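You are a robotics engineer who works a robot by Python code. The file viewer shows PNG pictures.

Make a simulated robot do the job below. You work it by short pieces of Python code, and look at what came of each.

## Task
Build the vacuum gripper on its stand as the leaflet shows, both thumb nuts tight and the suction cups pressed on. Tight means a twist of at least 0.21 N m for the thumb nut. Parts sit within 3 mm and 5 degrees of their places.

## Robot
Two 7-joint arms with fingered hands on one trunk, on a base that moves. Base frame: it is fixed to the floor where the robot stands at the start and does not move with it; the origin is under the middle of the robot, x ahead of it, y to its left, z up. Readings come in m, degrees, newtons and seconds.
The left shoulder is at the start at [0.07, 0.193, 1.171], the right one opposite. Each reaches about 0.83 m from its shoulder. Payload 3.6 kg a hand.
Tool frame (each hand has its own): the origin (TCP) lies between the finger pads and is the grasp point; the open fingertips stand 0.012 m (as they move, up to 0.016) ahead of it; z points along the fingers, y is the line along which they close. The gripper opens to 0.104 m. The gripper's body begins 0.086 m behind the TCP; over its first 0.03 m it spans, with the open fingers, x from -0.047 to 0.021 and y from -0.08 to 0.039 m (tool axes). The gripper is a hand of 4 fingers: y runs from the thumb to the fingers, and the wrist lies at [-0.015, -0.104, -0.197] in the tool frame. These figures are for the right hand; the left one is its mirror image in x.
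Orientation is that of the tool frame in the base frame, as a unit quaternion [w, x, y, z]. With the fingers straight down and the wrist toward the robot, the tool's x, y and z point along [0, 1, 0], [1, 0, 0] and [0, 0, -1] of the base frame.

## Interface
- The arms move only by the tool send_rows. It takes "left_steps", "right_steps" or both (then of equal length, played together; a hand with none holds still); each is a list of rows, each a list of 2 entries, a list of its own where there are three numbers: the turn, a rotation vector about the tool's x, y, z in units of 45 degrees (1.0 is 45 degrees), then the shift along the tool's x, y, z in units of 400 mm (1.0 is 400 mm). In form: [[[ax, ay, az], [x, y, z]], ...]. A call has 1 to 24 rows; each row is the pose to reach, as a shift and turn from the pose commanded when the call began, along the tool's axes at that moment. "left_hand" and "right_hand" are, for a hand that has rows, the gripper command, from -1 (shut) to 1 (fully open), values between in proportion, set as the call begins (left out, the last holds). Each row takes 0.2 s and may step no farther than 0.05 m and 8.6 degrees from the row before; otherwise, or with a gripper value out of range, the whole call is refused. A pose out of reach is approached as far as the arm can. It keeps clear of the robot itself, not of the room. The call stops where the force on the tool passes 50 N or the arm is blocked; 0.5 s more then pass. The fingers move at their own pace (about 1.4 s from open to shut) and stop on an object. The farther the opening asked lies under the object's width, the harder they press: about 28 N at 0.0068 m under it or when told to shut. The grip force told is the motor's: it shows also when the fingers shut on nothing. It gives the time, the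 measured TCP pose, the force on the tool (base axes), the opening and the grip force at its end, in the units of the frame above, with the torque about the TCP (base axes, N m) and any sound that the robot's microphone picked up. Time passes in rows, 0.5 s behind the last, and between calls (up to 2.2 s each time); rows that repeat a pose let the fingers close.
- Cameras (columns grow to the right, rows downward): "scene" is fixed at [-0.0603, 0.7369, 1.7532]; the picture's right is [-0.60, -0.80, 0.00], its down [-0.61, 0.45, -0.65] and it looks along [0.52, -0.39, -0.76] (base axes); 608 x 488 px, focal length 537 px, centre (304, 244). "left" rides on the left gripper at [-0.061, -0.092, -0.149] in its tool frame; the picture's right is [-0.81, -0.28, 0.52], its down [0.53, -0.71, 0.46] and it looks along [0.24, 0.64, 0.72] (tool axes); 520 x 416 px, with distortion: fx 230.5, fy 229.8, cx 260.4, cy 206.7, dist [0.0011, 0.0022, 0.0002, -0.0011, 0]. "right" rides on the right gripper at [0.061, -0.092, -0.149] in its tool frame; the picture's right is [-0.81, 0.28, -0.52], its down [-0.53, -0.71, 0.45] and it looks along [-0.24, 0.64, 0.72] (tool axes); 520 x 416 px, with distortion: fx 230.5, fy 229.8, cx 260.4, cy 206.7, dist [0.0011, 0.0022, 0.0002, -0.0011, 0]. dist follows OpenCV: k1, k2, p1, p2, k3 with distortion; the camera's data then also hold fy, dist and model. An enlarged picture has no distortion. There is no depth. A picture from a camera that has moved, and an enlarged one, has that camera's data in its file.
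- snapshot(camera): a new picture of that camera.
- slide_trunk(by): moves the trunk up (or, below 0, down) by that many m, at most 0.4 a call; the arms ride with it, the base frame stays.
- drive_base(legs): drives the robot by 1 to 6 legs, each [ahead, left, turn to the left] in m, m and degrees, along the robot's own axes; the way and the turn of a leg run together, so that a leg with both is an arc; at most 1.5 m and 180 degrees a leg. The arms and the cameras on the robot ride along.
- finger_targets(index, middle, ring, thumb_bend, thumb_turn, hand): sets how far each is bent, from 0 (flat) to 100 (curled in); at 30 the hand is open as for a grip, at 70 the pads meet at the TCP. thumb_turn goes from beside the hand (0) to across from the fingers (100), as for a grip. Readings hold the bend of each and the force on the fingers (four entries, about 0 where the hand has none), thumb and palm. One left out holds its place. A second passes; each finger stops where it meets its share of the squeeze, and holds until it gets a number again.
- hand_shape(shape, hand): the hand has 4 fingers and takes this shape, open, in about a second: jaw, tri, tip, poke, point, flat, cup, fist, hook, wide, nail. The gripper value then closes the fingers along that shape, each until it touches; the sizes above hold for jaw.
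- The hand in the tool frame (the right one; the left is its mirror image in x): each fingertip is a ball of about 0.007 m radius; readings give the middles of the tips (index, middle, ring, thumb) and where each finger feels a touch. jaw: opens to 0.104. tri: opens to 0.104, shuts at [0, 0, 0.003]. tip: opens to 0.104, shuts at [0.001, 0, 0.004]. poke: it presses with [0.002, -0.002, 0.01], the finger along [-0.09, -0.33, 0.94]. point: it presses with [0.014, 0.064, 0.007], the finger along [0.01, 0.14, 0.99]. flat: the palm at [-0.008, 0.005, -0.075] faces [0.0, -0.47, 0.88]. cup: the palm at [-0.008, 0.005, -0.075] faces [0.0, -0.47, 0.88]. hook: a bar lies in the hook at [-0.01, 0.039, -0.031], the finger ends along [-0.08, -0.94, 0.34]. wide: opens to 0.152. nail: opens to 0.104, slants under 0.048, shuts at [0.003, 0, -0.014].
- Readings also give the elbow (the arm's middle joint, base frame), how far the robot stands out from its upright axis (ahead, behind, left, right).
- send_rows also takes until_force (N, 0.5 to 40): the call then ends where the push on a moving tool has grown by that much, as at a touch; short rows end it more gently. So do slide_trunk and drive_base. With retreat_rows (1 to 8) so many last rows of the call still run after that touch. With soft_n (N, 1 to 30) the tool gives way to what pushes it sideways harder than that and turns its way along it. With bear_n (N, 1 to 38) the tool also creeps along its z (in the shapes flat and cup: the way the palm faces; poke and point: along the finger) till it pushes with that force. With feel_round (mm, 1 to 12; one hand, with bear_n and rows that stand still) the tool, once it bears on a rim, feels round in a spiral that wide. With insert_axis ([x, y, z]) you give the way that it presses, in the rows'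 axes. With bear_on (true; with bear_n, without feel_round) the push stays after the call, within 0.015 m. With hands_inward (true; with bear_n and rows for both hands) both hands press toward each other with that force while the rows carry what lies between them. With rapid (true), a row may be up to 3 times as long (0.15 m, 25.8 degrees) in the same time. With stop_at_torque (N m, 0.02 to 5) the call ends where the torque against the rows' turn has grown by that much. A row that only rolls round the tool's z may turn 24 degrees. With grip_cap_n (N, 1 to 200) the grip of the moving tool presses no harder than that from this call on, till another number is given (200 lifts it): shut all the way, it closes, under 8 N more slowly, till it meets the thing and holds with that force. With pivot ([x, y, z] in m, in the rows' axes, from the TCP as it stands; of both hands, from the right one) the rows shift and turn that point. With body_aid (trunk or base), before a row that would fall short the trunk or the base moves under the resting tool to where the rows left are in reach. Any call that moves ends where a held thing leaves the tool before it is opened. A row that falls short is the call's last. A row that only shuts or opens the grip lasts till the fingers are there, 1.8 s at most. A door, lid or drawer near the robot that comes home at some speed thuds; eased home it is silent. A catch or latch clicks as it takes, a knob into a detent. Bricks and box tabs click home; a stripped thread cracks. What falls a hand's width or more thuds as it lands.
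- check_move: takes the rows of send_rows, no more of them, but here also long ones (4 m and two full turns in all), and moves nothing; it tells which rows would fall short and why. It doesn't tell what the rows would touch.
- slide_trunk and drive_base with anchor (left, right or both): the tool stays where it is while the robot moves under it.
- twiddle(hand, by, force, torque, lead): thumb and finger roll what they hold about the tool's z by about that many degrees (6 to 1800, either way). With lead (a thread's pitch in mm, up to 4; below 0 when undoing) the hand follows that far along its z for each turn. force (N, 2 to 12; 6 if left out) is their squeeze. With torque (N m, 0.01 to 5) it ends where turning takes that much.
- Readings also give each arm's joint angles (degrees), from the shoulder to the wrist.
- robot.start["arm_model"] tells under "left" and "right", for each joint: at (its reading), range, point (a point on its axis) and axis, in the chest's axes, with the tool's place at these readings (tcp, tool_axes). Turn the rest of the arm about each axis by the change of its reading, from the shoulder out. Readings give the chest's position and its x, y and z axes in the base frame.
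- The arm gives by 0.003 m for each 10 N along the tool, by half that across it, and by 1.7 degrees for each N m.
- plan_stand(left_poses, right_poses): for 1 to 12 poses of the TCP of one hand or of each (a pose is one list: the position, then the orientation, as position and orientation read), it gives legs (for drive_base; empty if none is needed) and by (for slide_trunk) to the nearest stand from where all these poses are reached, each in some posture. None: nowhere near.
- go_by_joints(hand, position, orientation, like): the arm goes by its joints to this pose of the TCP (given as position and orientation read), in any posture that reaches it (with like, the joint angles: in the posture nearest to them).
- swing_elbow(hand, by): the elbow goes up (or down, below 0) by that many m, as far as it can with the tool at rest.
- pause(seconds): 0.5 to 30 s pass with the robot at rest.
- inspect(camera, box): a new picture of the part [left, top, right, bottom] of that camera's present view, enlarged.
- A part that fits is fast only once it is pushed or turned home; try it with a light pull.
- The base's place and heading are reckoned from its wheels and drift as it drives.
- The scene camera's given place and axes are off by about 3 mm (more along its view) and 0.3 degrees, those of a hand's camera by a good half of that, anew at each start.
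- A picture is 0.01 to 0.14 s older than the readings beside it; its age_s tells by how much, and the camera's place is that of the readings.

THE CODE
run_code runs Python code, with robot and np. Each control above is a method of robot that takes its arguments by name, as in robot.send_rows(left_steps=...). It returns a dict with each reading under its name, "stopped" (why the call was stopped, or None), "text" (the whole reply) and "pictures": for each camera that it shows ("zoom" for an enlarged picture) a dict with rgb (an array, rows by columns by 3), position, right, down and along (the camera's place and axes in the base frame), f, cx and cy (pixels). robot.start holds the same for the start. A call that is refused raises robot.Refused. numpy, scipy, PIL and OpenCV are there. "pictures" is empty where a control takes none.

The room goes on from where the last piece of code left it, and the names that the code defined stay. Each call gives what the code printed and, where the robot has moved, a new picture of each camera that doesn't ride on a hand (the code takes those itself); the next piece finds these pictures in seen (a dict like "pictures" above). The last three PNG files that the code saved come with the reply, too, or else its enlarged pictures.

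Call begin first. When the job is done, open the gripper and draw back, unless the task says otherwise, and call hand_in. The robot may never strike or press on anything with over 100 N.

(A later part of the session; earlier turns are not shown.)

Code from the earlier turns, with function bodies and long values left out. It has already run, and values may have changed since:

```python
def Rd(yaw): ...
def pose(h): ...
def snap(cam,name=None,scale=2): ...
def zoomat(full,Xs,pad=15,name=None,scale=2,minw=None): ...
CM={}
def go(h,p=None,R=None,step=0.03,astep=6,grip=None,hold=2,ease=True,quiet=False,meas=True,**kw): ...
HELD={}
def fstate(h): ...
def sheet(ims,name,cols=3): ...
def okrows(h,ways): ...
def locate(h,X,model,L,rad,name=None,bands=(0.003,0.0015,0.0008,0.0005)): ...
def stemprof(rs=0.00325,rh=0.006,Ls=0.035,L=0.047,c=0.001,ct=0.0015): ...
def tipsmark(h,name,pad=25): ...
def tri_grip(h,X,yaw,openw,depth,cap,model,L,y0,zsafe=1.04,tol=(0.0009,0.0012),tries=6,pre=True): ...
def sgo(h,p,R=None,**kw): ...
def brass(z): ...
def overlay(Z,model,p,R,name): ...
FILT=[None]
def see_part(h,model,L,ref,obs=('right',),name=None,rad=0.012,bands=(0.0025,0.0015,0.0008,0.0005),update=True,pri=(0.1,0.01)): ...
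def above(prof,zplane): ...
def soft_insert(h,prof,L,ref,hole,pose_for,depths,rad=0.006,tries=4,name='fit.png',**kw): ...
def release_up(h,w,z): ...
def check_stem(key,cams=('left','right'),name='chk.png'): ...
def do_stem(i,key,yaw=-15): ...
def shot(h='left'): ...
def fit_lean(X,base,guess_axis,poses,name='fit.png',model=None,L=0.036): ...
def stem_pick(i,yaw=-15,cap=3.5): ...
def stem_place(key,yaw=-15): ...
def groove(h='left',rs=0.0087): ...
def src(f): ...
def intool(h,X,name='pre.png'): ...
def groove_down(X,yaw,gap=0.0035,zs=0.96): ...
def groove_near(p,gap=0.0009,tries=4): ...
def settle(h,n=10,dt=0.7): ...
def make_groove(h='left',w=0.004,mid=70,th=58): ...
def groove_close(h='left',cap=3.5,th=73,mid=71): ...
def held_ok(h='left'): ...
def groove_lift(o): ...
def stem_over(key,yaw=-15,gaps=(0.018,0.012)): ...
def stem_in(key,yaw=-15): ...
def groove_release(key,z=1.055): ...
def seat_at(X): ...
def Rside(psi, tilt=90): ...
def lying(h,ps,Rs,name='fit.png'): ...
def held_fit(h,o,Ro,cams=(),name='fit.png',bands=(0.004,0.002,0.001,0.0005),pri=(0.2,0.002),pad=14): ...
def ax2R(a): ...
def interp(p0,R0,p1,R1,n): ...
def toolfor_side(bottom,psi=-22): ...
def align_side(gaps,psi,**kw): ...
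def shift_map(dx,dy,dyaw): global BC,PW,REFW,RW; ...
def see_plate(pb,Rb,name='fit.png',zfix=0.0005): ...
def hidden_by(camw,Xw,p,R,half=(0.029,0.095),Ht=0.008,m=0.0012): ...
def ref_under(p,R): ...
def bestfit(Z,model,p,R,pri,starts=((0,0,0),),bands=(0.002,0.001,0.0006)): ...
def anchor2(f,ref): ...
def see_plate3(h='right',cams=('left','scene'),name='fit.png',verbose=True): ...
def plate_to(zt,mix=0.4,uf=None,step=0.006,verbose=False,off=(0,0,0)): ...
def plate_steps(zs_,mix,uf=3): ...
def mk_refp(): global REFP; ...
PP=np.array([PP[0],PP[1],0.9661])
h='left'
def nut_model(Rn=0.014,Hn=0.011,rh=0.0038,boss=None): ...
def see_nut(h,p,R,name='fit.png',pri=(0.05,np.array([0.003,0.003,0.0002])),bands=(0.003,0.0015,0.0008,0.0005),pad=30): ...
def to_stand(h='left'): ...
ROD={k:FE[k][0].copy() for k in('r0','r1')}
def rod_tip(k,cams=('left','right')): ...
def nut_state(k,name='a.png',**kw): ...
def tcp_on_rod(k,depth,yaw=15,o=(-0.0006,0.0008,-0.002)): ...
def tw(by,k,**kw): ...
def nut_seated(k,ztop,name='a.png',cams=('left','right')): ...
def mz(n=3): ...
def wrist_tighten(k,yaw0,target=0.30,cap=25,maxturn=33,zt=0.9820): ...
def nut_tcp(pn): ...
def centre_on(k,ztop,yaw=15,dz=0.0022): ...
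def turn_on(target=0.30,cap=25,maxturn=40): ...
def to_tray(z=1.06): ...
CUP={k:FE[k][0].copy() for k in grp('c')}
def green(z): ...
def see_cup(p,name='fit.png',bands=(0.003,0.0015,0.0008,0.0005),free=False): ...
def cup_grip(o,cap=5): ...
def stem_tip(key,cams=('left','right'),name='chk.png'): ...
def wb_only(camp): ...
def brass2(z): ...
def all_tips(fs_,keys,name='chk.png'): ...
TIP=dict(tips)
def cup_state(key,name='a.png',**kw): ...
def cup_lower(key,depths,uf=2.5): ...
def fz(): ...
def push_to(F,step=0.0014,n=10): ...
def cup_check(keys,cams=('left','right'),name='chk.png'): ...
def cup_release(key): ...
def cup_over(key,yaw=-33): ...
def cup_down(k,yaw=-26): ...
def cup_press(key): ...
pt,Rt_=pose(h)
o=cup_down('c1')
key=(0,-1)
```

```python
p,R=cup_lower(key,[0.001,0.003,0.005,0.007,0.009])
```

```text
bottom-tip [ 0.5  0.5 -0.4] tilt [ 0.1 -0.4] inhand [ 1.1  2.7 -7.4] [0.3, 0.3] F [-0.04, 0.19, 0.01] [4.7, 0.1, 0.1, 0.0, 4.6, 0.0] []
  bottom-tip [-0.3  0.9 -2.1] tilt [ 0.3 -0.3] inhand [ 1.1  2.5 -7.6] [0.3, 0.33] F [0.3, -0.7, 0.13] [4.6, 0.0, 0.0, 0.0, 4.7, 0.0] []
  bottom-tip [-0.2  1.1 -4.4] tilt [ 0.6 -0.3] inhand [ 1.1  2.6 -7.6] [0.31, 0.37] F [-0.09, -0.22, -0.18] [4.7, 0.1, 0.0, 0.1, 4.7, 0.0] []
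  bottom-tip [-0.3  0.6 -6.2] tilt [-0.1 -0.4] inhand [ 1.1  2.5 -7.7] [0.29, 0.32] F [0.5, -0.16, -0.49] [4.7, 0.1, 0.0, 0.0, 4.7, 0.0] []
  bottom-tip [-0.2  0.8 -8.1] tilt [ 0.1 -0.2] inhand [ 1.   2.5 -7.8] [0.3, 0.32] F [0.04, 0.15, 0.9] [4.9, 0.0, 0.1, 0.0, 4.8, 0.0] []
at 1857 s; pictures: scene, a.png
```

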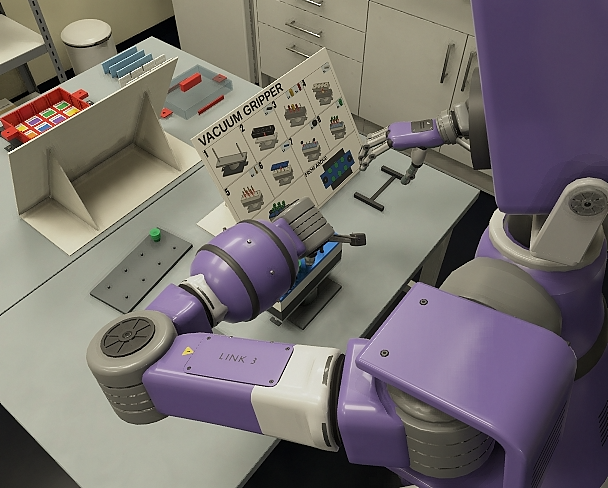

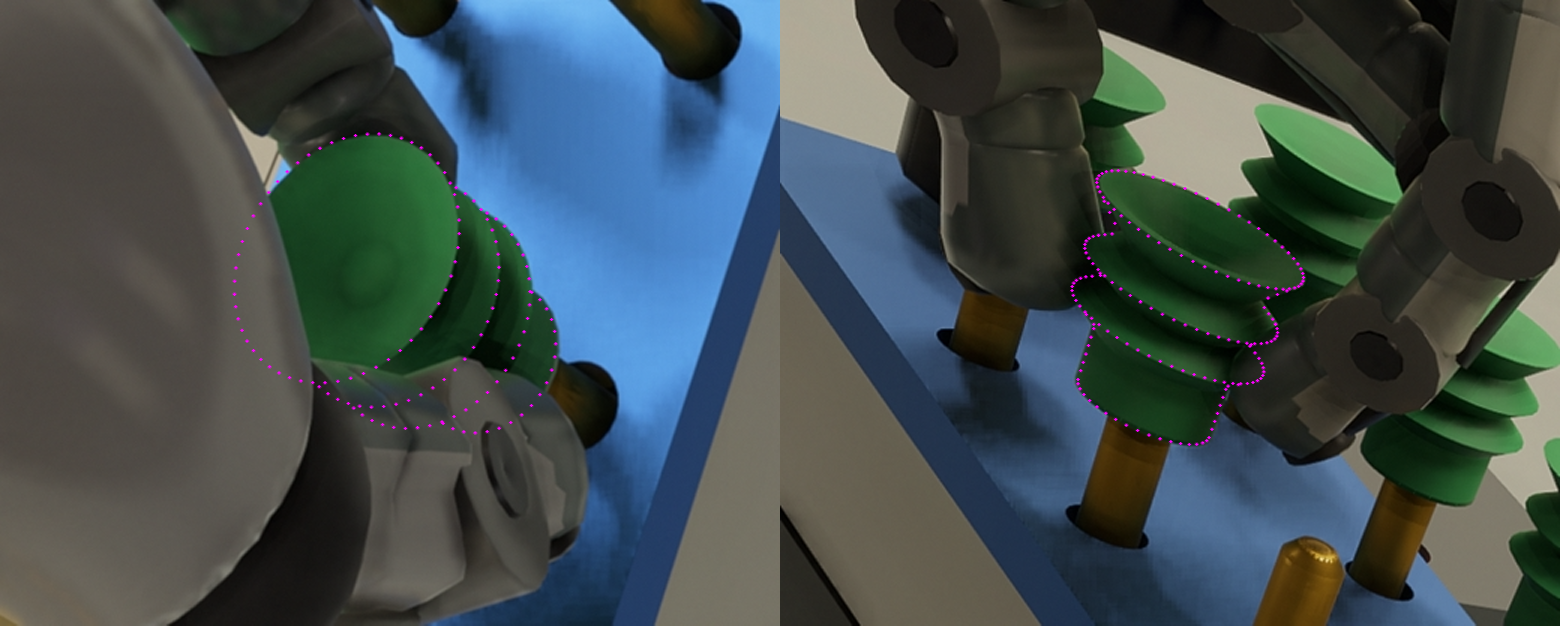

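```python
print(cup_press(key))
```

```text
w 0.0156 gf 14.7 [13.6, 0.1, 0.0, 0.0, 13.7, 0.0] [[-0.0005, 0.0154, 0.0038], [0.0072, -0.0022, -0.0583], [0.0253, -0.0041, -0.0651], [-0.0003, -0.0143, 0.0034]] F [0.57, -0.33, 0.25] []
   push 14 -> [-1.11, 0.53, 17.72] [16.5, 0.1, 0.0, 0.1, 17.8, 0.1] None []
  bottom-tip [ 0.8 -0.6 -8.3] tilt [-0.5 -1.2] inhand [ 1.4  3.  -9.7] [0.29, 0.32] F [-1.11, 0.53, 17.72] [16.5, 0.1, 0.0, 0.1, 17.8, 0.1] []
   push -2.5 -> [-0.51, -0.12, -3.22] [14.1, 0.0, 0.0, 0.0, 14.1, 0.0] None []
  bottom-tip [ 0.4  0.4 -7.6] tilt [ 0.3 -0.3] inhand [ 1.8  2.6 -7.8] [0.28, 0.31] F [-0.51, -0.12, -3.22] [14.1, 0.0, 0.0, 0.0, 14.1, 0.0] []
   push 9 -> [-0.87, -0.11, 9.42] [14.9, 0.0, 0.0, 0.0, 15.2, 0.0] None []
   push 2 -> [0.3, -0.51, 0.76] [6.9, 0.0, 0.1, 0.0, 6.4, 0.1] None []
  w 0.0276 gf 0.1 [0.0, 0.0, 0.0, 0.0, 0.0, 0.0] [[0.0001, 0.0204, 0.0038], [0.0078, -0.0045, -0.0482], [0.0253, -0.0067, -0.0561], [0.0005, -0.0209, 0.003]] F [0.04, -0.1, 0.08] []
 cup (0, -1) bottom-tip [-0.1  0.5 -8. ] tilt [-0.2  0.2] [0.18, 0.45]
True
at 1892 s; pictures: scene, a.png, chk.png
```

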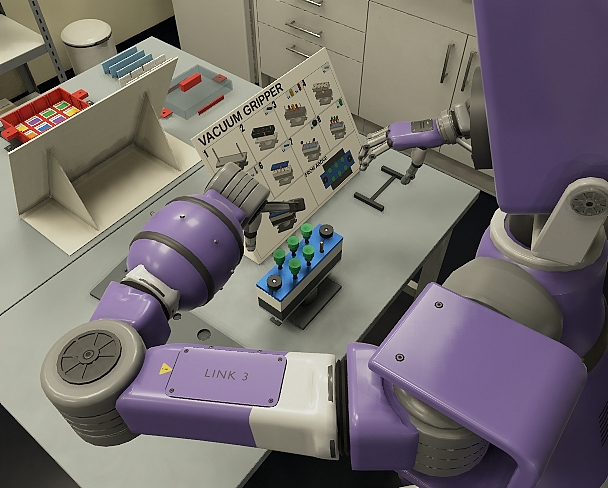

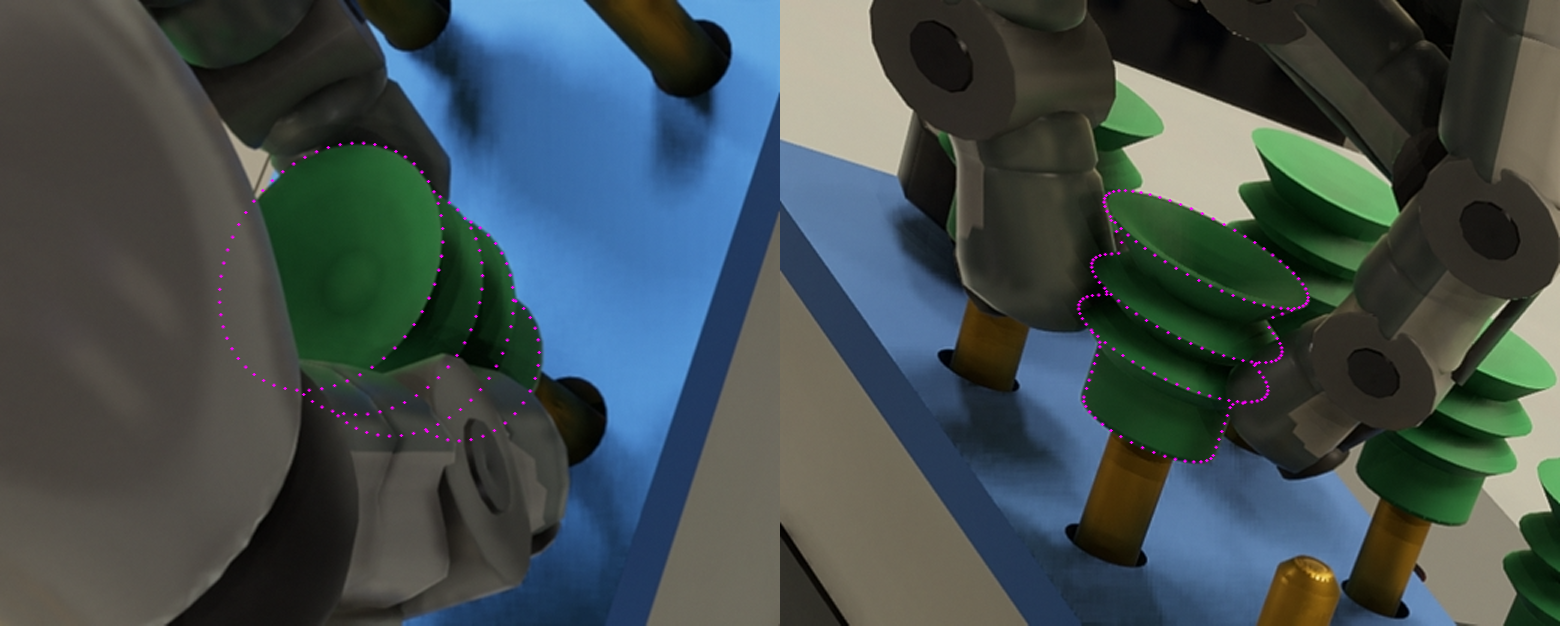

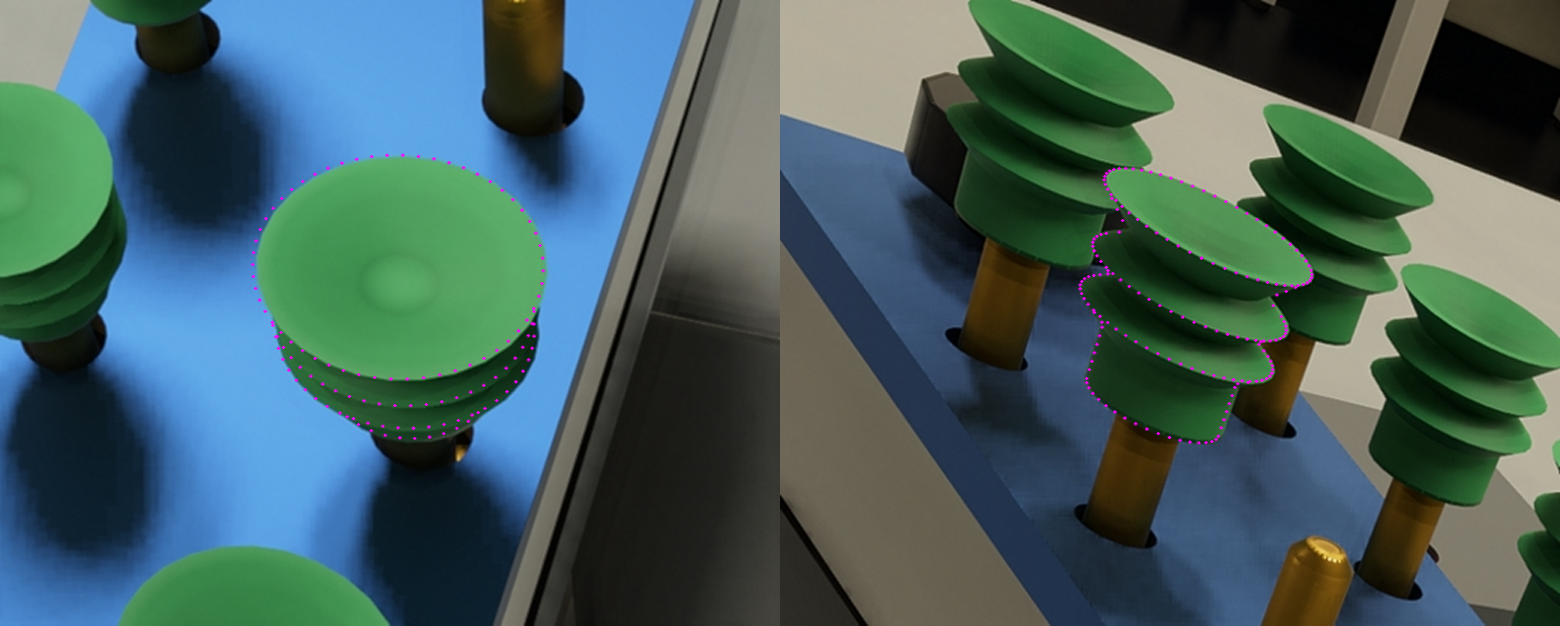

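```python
to_tray()
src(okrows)
X=CUP['c0'].copy();X[2]=0.8825;t=X-Rd(-26)@np.array([-0.0001,-0.0004,-0.0073])
print(okrows(h,[((t[0],t[1],0.94),Rd(-26)),(t,Rd(-26)),(t-[0,0,0.004],Rd(-26))]))
```

```text
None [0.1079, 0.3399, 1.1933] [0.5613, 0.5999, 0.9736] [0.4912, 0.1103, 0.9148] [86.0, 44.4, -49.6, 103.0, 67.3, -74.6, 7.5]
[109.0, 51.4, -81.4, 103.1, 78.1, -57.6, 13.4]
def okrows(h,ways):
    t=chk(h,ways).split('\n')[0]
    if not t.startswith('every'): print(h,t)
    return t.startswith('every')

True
at 1898 s; pictures: scene
```

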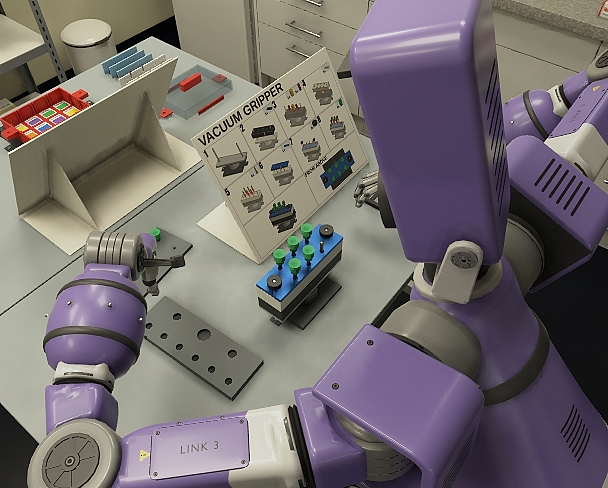

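```python
sgo(h,(0.71,0.575,0.945),-26,quiet=True,hold=0)
r=sgo(h,(t[0],t[1],0.94),-26,step=0.015,until_force=3)
if not r['stopped']:
    o=cup_down('c0');print(o)
```

```text
left [0.7511 0.5241 0.9411] d=[-1.1  2.3  1.1] 0.3deg F=[0.46, 0.04, -0.1] M=[-0.02, -0.05, 0.03] w=0.0276 gf=0.1 q=[108, 5, -76, 33, 85, -54, -17]
  cup [0.7511 0.5214 0.8825] tilt [0. 0.] in tool [ 1.4 -0.6 22.9] 0.45
  cup [0.7524 0.5203 0.8825] tilt [0. 0.] in tool [ 1.   0.5 -6.4] 0.36
  cup [0.7516 0.5223 0.8825] tilt [0. 0.] in tool [ 1.2 -0.7 -5.8] 0.43
  cup [0.7516 0.5204 0.8825] tilt [0. 0.] in tool [ 0.8  0.3 -6.9] 0.39
  cup [0.7516 0.5216 0.8825] tilt [0. 0.] in tool [ 2.4 -0.6 -5.8] 0.39
  cup [0.7517 0.5205 0.8825] tilt [0. 0.] in tool [ 2.1 -0.5 -7.4] 0.39
  cup [0.7511 0.5224 0.8825] tilt [0. 0.] in tool [ 2.2 -0.4 -6. ] 0.4
  w 0.0301 gf 0.0 [0.1, 0.0, 0.0, 0.1, 0.0, 0.0] [[-0.0002, 0.0221, 0.0039], [0.0078, -0.0045, -0.0482], [0.0253, -0.0067, -0.0561], [0.0002, -0.0235, 0.0028]] F [0.07, -0.26, -0.27] []
[ 0.0022 -0.0004 -0.006 ]
at 1912 s; pictures: scene, fit.png
```

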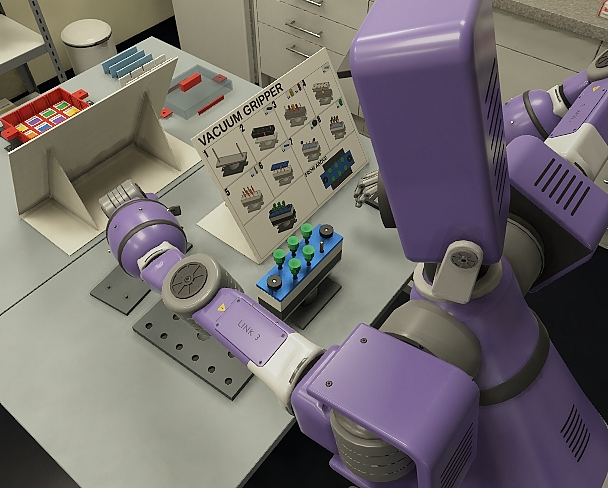

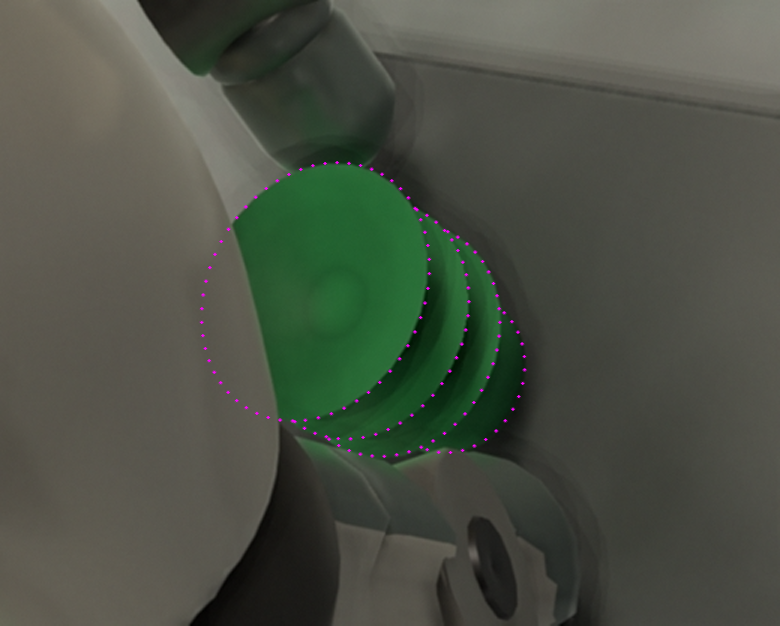

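```python
want=np.array([-0.0001,-0.0004,-0.0073])
for i in range(4):
    d=CM[h]['R']@(o-want)
    r=go(h,CM[h]['p']+d,None,step=0.006,until_force=2,quiet=True,hold=3,meas=False)
    p,o,sc=see_cup(np.array([0.7515,0.5214,0.8825]),bands=(0.0025,0.0012,0.0006))
    if abs(o[0]-want[0])<0.0009 and abs(o[1]-want[1])<0.0012 and abs(o[2]-want[2])<0.0013: break
fstate(h)
```

```text
cup [0.7523 0.5211 0.8825] tilt [0. 0.] in tool [-0.   0.7 -6.8] 0.41
  w 0.0301 gf 0.1 [0.1, 0.0, 0.0, 0.0, 0.1, 0.0] [[-0.0002, 0.0221, 0.0039], [0.0078, -0.0045, -0.0482], [0.0253, -0.0067, -0.0561], [0.0002, -0.0235, 0.0028]] F [0.34, -0.16, -0.31] []
at 1913 s; pictures: scene, fit.png
```

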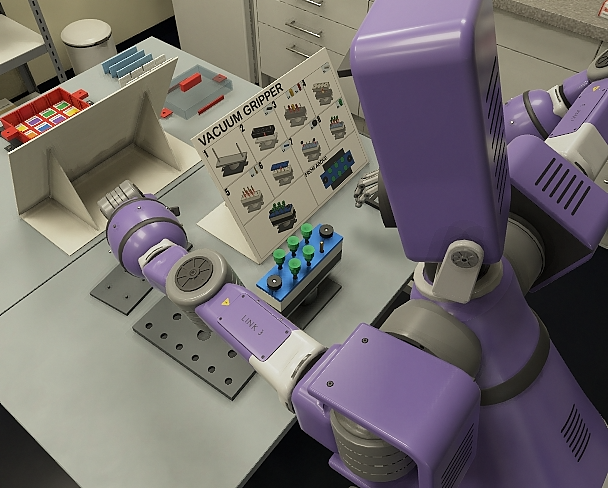

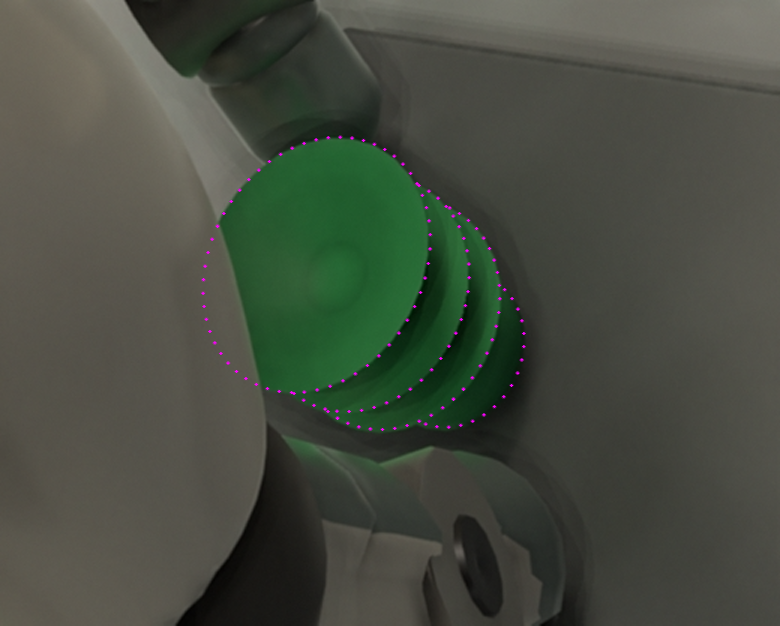

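```python
key=(-1,-1)
if cup_grip(o):
    c=CM[h]['p'];go(h,(c[0],c[1],0.93),None,step=0.012,quiet=True,hold=0);sgo(h,(0.70,0.575,0.935),-26,step=0.02,quiet=True,hold=0)
    p,R=cup_over(key)
```

```text
w 0.0166 gf 5.2 [4.7, 0.1, 0.1, 0.0, 4.8, 0.0] [[-0.0002, 0.0149, 0.0042], [0.0084, -0.0031, -0.0569], [0.0255, -0.0047, -0.0643], [-0.0002, -0.0163, 0.0029]] F [-0.33, -0.11, 0.15] []
  touch [[-0.0005, 0.0114, 0.0033], None, None, [-0.0008, -0.0095, 0.003]]
  w 0.0165 gf 5.9 [4.7, 0.0, 0.1, 0.0, 4.7, 0.0] [[-0.0002, 0.0149, 0.0042], [0.0084, -0.0031, -0.0569], [0.0255, -0.0047, -0.0643], [-0.0002, -0.0163, 0.0029]] F [0.09, 0.26, -0.11] []
  held [-0.1  1.1 -7.7] tilt [1.4 0.2] 0.44
None [0.0572, 0.3268, 1.3032] [0.5591, 0.5802, 1.0696] [0.4919, 0.1103, 1.018] [4.5, 0.0, 0.0, 0.1, 4.5, 0.0] [74.1, 38.2, -56.4, 89.4, 69.1, -68.5, -0.6]
[95.2, 43.4, -88.2, 89.8, 83.3, -51.2, 4.6]
  gap 22: bottom-hole [ 0.4  0.8 22.5] tilt [-0.1 -0.9] score [0.32, 0.33] inhand [-0.1  1.5 -8.1]
  gap 10: bottom-hole [-1.   0.1 10. ] tilt [-0.2 -0.1] score [0.17, 0.34] inhand [ 0.1  1.9 -7.8]
  gap 5: bottom-hole [-0.8  0.2  5.3] tilt [-1.6  0.6] score [0.15, 0.38] inhand [-0.   1.5 -7.5]
  gap 3: bottom-hole [-0.4 -0.3  3.2] tilt [-0.6  0.4] score [0.22, 0.36] inhand [-0.1  1.3 -7.4]
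  gap 2: bottom-hole [-0.8 -0.2  2.2] tilt [0.2 0. ] score [0.28, 0.38] inhand [-0.1  1.1 -7.5]
at 1936 s; pictures: scene, fit.png, a.png
```

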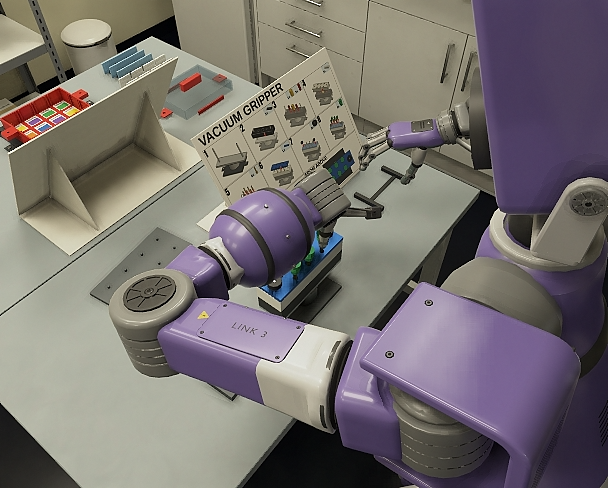

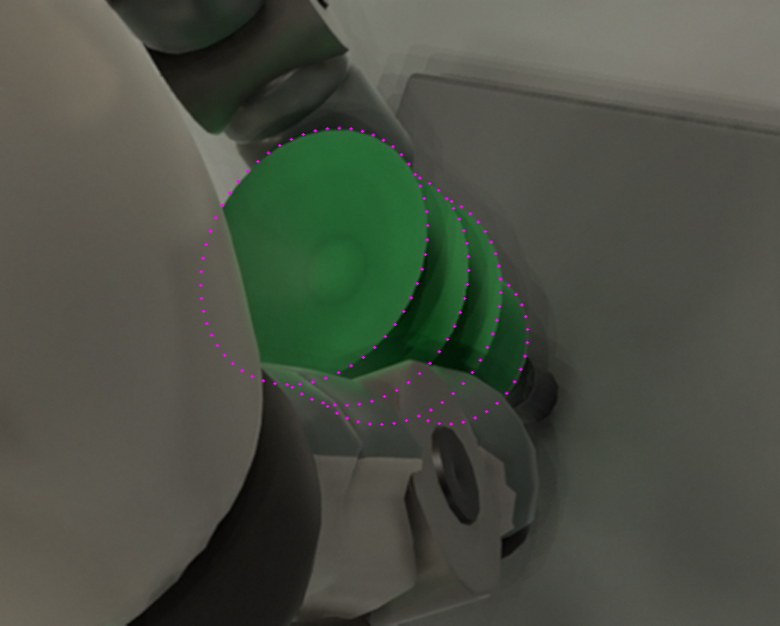

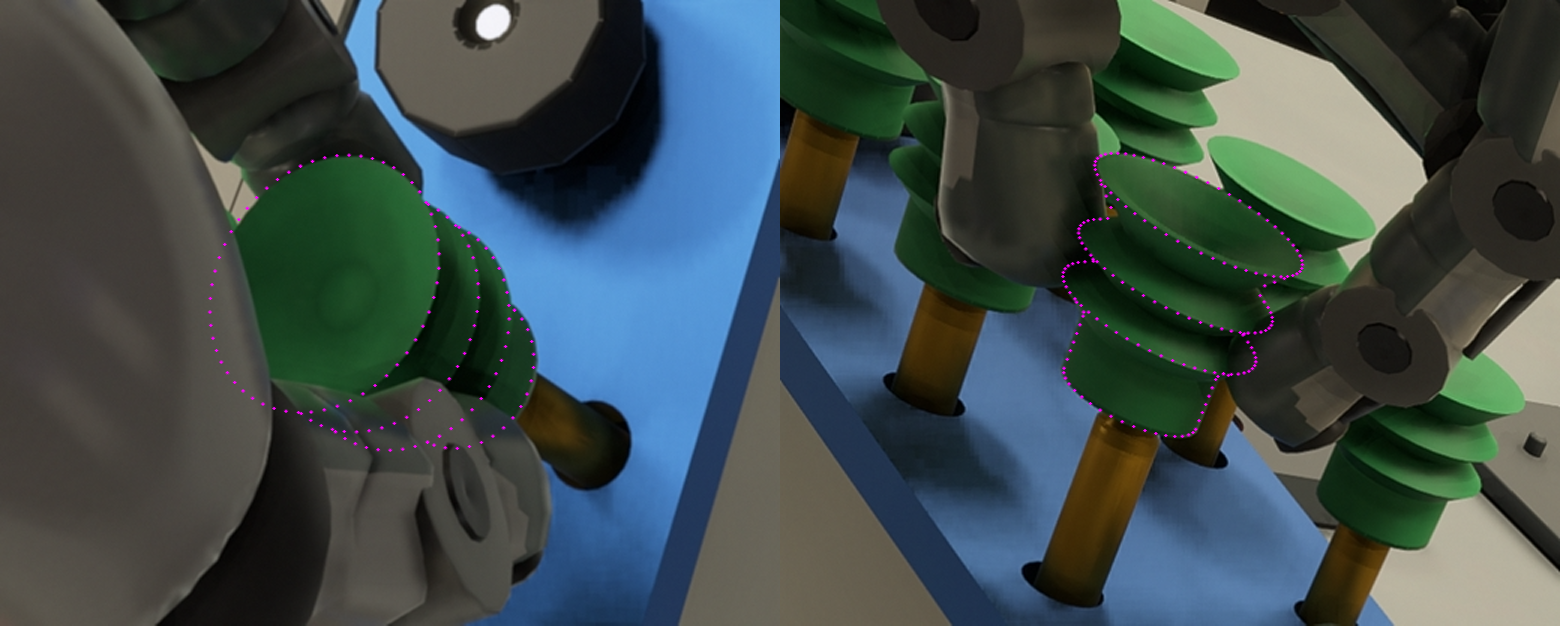

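```python
p,R=cup_lower(key,[0.001,0.003,0.005,0.007,0.009])
```

```text
bottom-tip [ 0.1 -0.8 -0.9] tilt [-0.   0.1] inhand [-0.1  1.4 -7.4] [0.14, 0.4] F [0.18, 0.0, -0.1] [4.5, 0.0, 0.0, 0.0, 4.6, 0.0] []
  bottom-tip [ 0.1 -0.7 -2.9] tilt [0.5 0.1] inhand [-0.1  1.1 -7.4] [0.29, 0.48] F [-0.02, -0.05, 0.07] [4.6, 0.0, 0.0, 0.0, 4.7, 0.0] []
  bottom-tip [-0.3  0.2 -5. ] tilt [-0.   0.1] inhand [-0.2  1.2 -7.5] [0.27, 0.4] F [-0.55, -0.02, -0.34] [4.7, 0.0, 0.1, 0.0, 4.6, 0.0] []
  bottom-tip [-1.2  0.7 -7.1] tilt [0.5 0.2] inhand [-0.2  1.1 -7.6] [0.26, 0.47] F [-0.07, 0.06, -0.07] [4.6, 0.0, 0.0, 0.0, 4.6, 0.0] []
  bottom-tip [-0.2  0.2 -7.9] tilt [-0.1  0. ] inhand [-0.2  1.1 -7.7] [0.27, 0.34] F [-0.18, 0.09, 0.81] [4.7, 0.0, 0.0, 0.0, 4.6, 0.1] []
at 1942 s; pictures: scene, a.png
```

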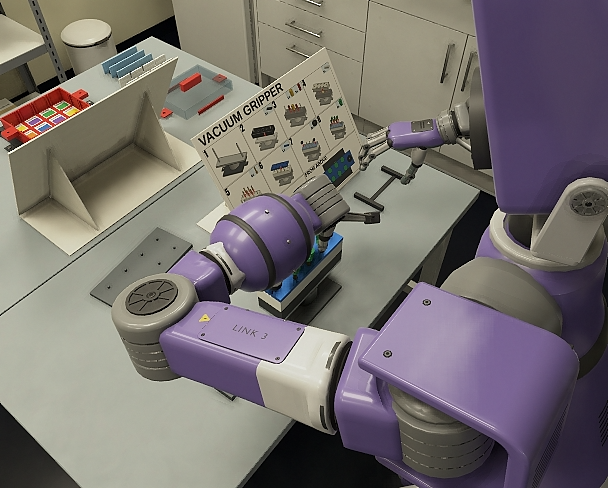

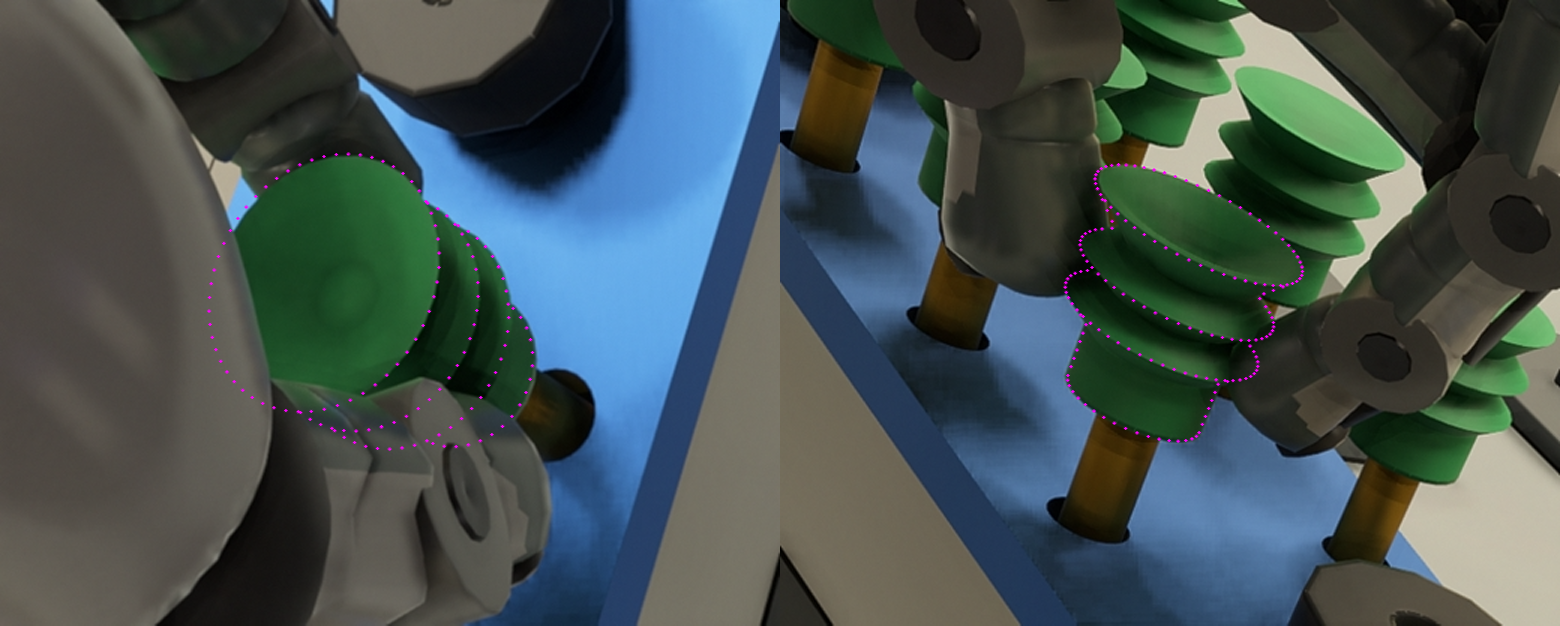

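```python
print(cup_press(key))
```

```text
w 0.0138 gf 15.2 [14.1, 0.1, 0.0, 0.0, 13.6, 0.0] [[-0.0035, 0.0136, 0.0042], [0.0077, -0.0022, -0.0588], [0.0247, -0.0044, -0.0654], [-0.0029, -0.0135, 0.0035]] F [1.01, 0.67, 0.73] []
   push 14 -> [0.42, 2.26, 15.81] [16.0, 0.1, 0.1, 0.0, 17.1, 0.0] None []
  bottom-tip [-0.6 -2.6 -8. ] tilt [-1.  -3.7] inhand [-4.3  1.3 -9.1] [0.29, 0.42] F [0.42, 2.26, 15.81] [16.0, 0.1, 0.1, 0.0, 17.1, 0.0] []
   push -2.5 -> [1.43, 0.41, -4.07] [13.7, 0.0, 0.0, 0.0, 13.1, 0.1] None []
  bottom-tip [-1.3 -1.7 -7.4] tilt [-1.7 -2.4] inhand [-4.1  0.5 -7.4] [0.26, 0.44] F [1.43, 0.41, -4.07] [13.7, 0.0, 0.0, 0.0, 13.1, 0.1] []
   push 9 -> [0.23, 0.61, 9.24] [15.6, 0.0, 0.0, 0.0, 15.6, 0.1] None []
   push 2 -> [-0.05, -0.04, 0.26] [14.2, 0.0, 0.1, 0.0, 14.0, 0.0] None []
  w 0.0257 gf 0.1 [0.1, 0.0, 0.0, 0.0, 0.0, 0.0] [[-0.0001, 0.0207, 0.0038], [0.0094, -0.0036, -0.0463], [0.0251, -0.0069, -0.0561], [-0.001, -0.0227, 0.0037]] F [-0.58, 0.17, 0.43] []
 cup (-1, -1) bottom-tip [-0.5 -0.  -7.9] tilt [-0.2  0.2] [0.39, 0.5]
True
at 1979 s; pictures: scene, a.png, chk.png
```

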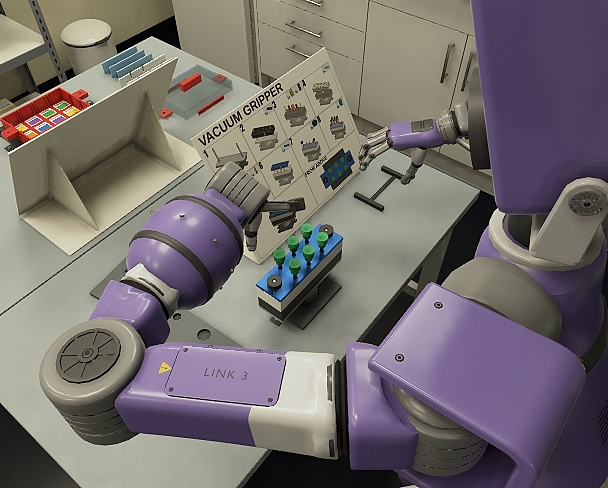

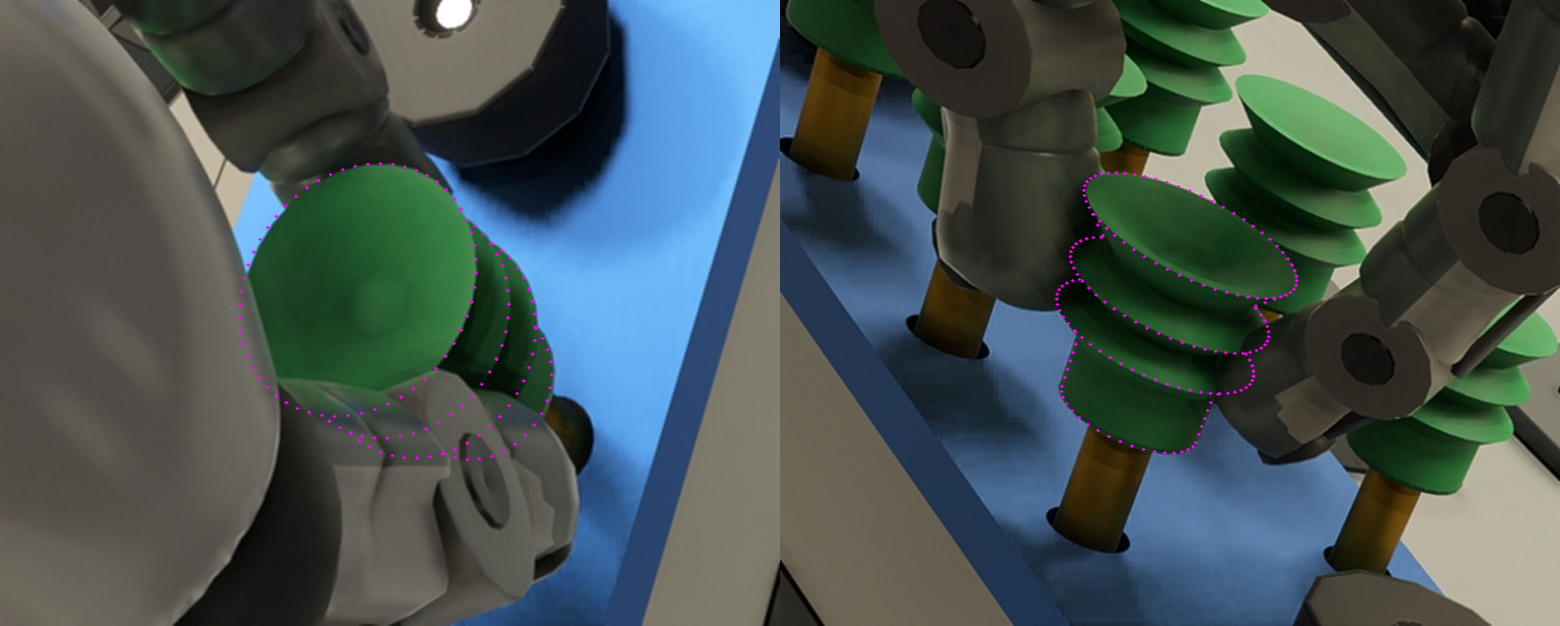

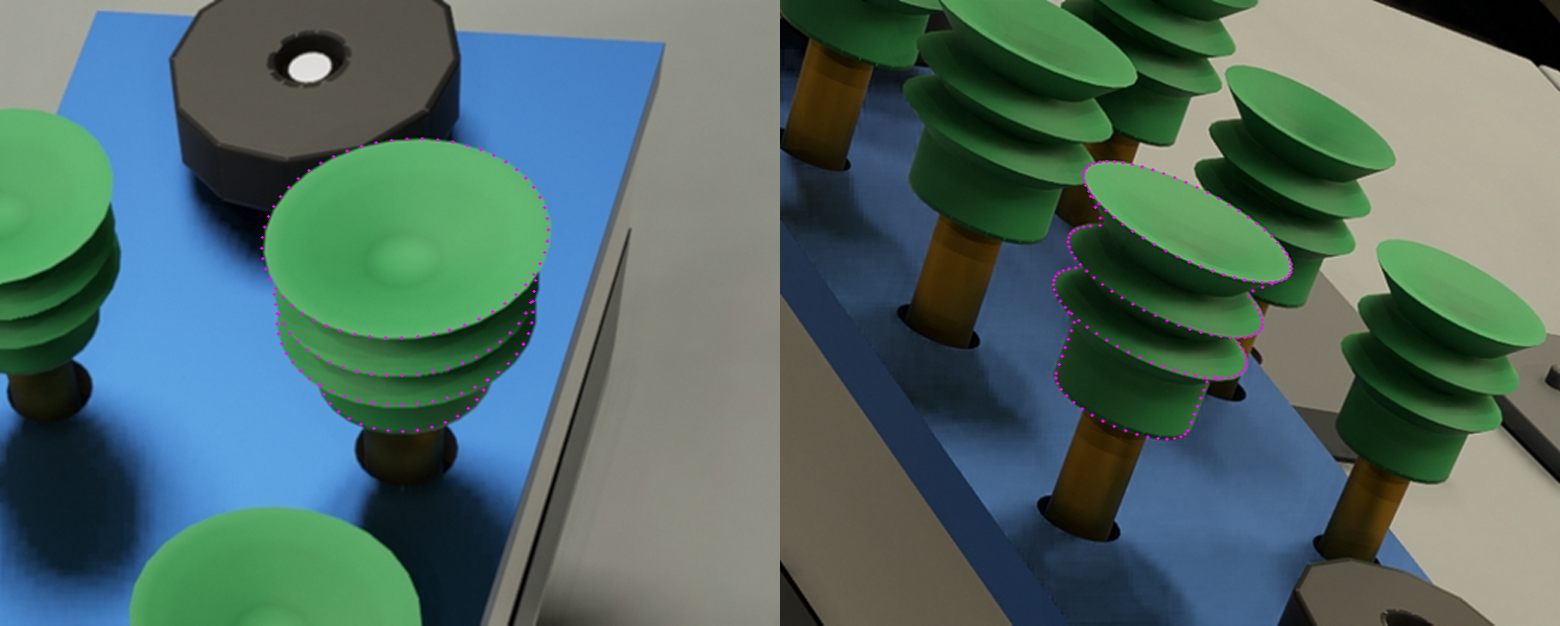

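```python
out=cup_check(list(TIP))
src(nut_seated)
save_=[snap(c) for c in('left','right','scene')]
box=[PP+np.array([a*0.06,b*0.11,c_]) for a in(-1,1) for b in(-1,1) for c_ in(-0.12,0.05)]
ims=[zoomat(f,box,pad=3)['rgb'] for f in save_]
sheet(ims,'all.png',3)
```

```text
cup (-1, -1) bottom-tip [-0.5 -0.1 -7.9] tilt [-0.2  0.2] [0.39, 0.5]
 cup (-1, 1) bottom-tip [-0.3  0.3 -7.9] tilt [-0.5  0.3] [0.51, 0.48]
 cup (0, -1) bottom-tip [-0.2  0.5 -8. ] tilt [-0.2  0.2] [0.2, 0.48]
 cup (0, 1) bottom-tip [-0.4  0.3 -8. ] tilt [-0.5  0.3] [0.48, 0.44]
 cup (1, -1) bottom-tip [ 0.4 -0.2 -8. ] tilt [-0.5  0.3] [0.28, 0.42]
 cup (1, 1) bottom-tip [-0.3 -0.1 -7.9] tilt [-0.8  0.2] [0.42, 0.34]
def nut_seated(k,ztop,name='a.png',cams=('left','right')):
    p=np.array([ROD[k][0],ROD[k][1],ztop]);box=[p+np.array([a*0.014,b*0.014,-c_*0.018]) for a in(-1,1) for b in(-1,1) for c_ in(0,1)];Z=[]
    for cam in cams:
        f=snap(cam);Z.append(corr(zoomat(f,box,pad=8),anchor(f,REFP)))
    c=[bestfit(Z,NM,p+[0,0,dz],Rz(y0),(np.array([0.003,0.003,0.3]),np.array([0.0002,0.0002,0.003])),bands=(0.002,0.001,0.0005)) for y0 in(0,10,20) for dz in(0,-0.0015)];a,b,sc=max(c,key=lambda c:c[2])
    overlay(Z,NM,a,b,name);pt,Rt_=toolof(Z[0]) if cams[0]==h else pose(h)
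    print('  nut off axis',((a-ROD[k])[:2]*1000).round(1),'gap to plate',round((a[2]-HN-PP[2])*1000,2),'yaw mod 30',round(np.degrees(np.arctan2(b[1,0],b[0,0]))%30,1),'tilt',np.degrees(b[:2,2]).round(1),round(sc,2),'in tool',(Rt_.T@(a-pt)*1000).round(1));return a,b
at 1979 s; pictures: chk.png, all.png
```

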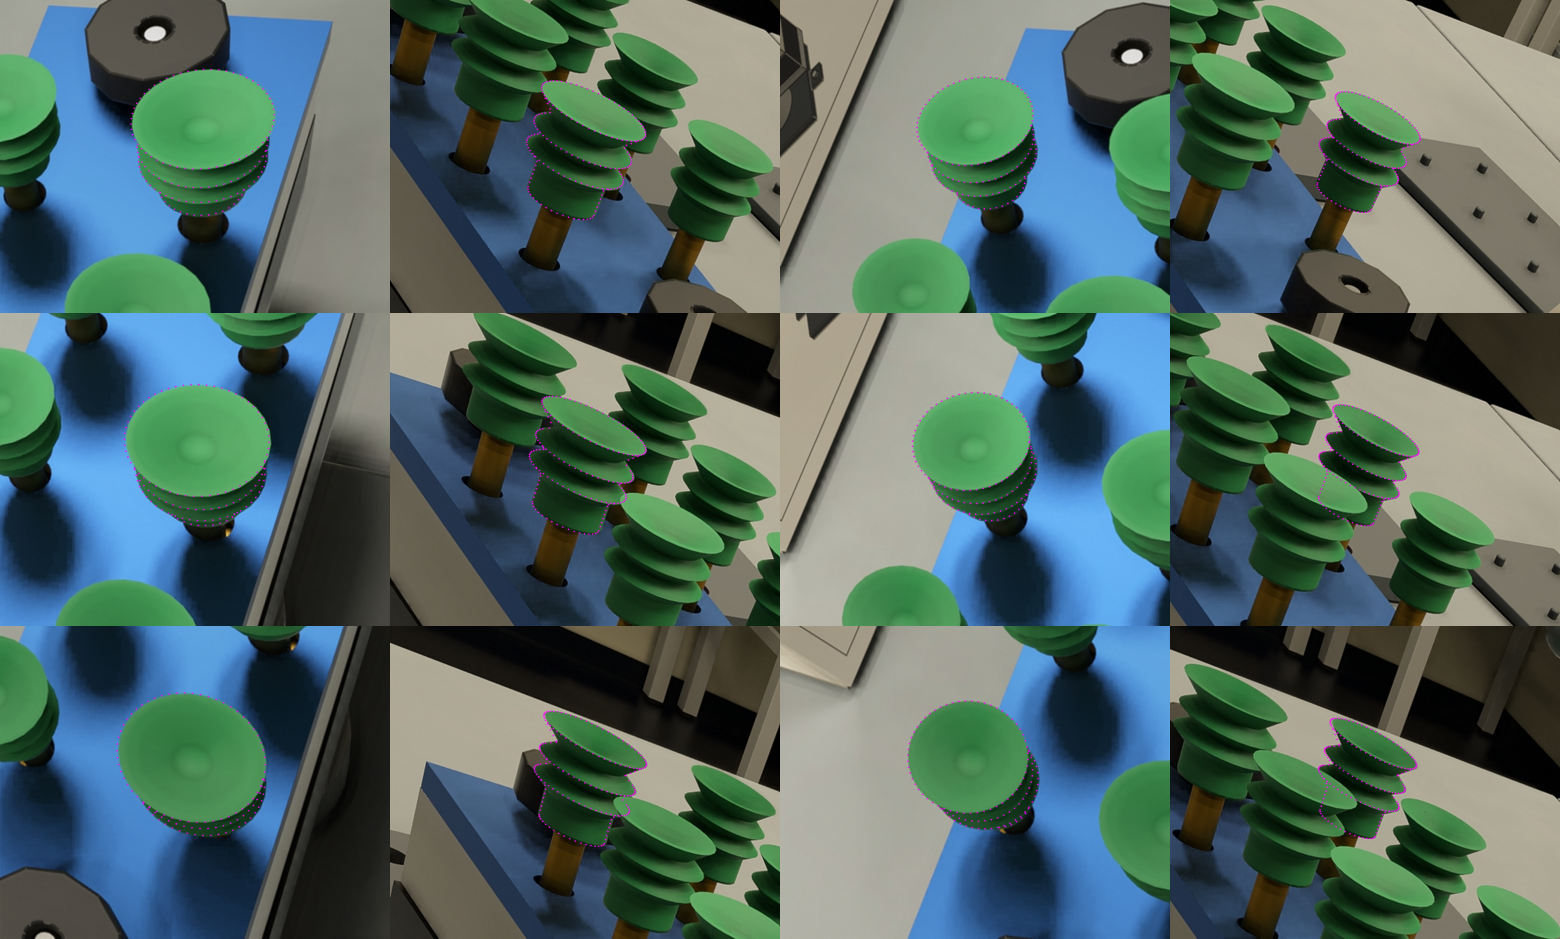

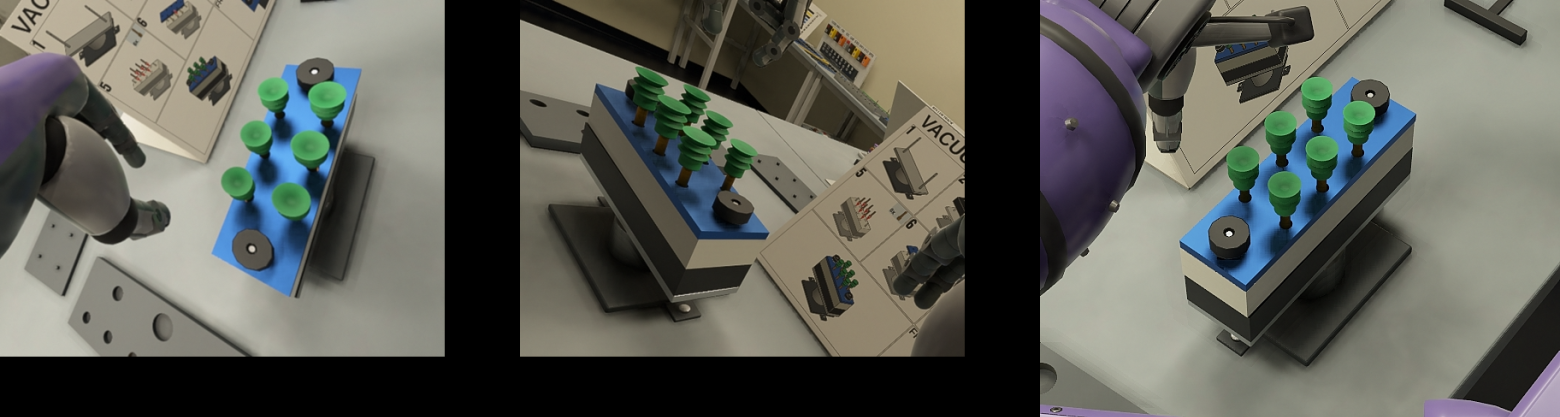

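```python
print(list(ROD))
FILT[0]=FILT[0]
for k in ROD:
    try: nut_seated(k,0.982,name=f'n_{k}.png')
    except Exception as e: print(k,e)
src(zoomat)
z=robot.inspect(camera='scene',box=[190,40,380,270])
from PIL import Image
Image.fromarray(z['pictures']['zoom']['rgb']).resize((z['pictures']['zoom']['rgb'].shape[1]*2,z['pictures']['zoom']['rgb'].shape[0]*2),Image.LANCZOS).save('leaf.png')
```

```text
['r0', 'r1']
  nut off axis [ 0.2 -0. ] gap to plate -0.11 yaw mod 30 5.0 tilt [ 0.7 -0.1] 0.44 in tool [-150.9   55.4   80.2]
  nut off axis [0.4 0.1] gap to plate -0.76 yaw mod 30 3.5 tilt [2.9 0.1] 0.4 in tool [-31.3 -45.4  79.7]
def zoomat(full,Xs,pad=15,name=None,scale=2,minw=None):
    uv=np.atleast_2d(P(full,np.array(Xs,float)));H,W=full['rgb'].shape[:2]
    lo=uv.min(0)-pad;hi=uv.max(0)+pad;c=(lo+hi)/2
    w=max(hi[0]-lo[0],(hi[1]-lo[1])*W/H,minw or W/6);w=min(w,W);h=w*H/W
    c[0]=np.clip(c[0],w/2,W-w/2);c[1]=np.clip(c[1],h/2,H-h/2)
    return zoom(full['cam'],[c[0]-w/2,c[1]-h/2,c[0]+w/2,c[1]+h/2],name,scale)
at 1979 s; pictures: n_r0.png, n_r1.png, leaf.png
```

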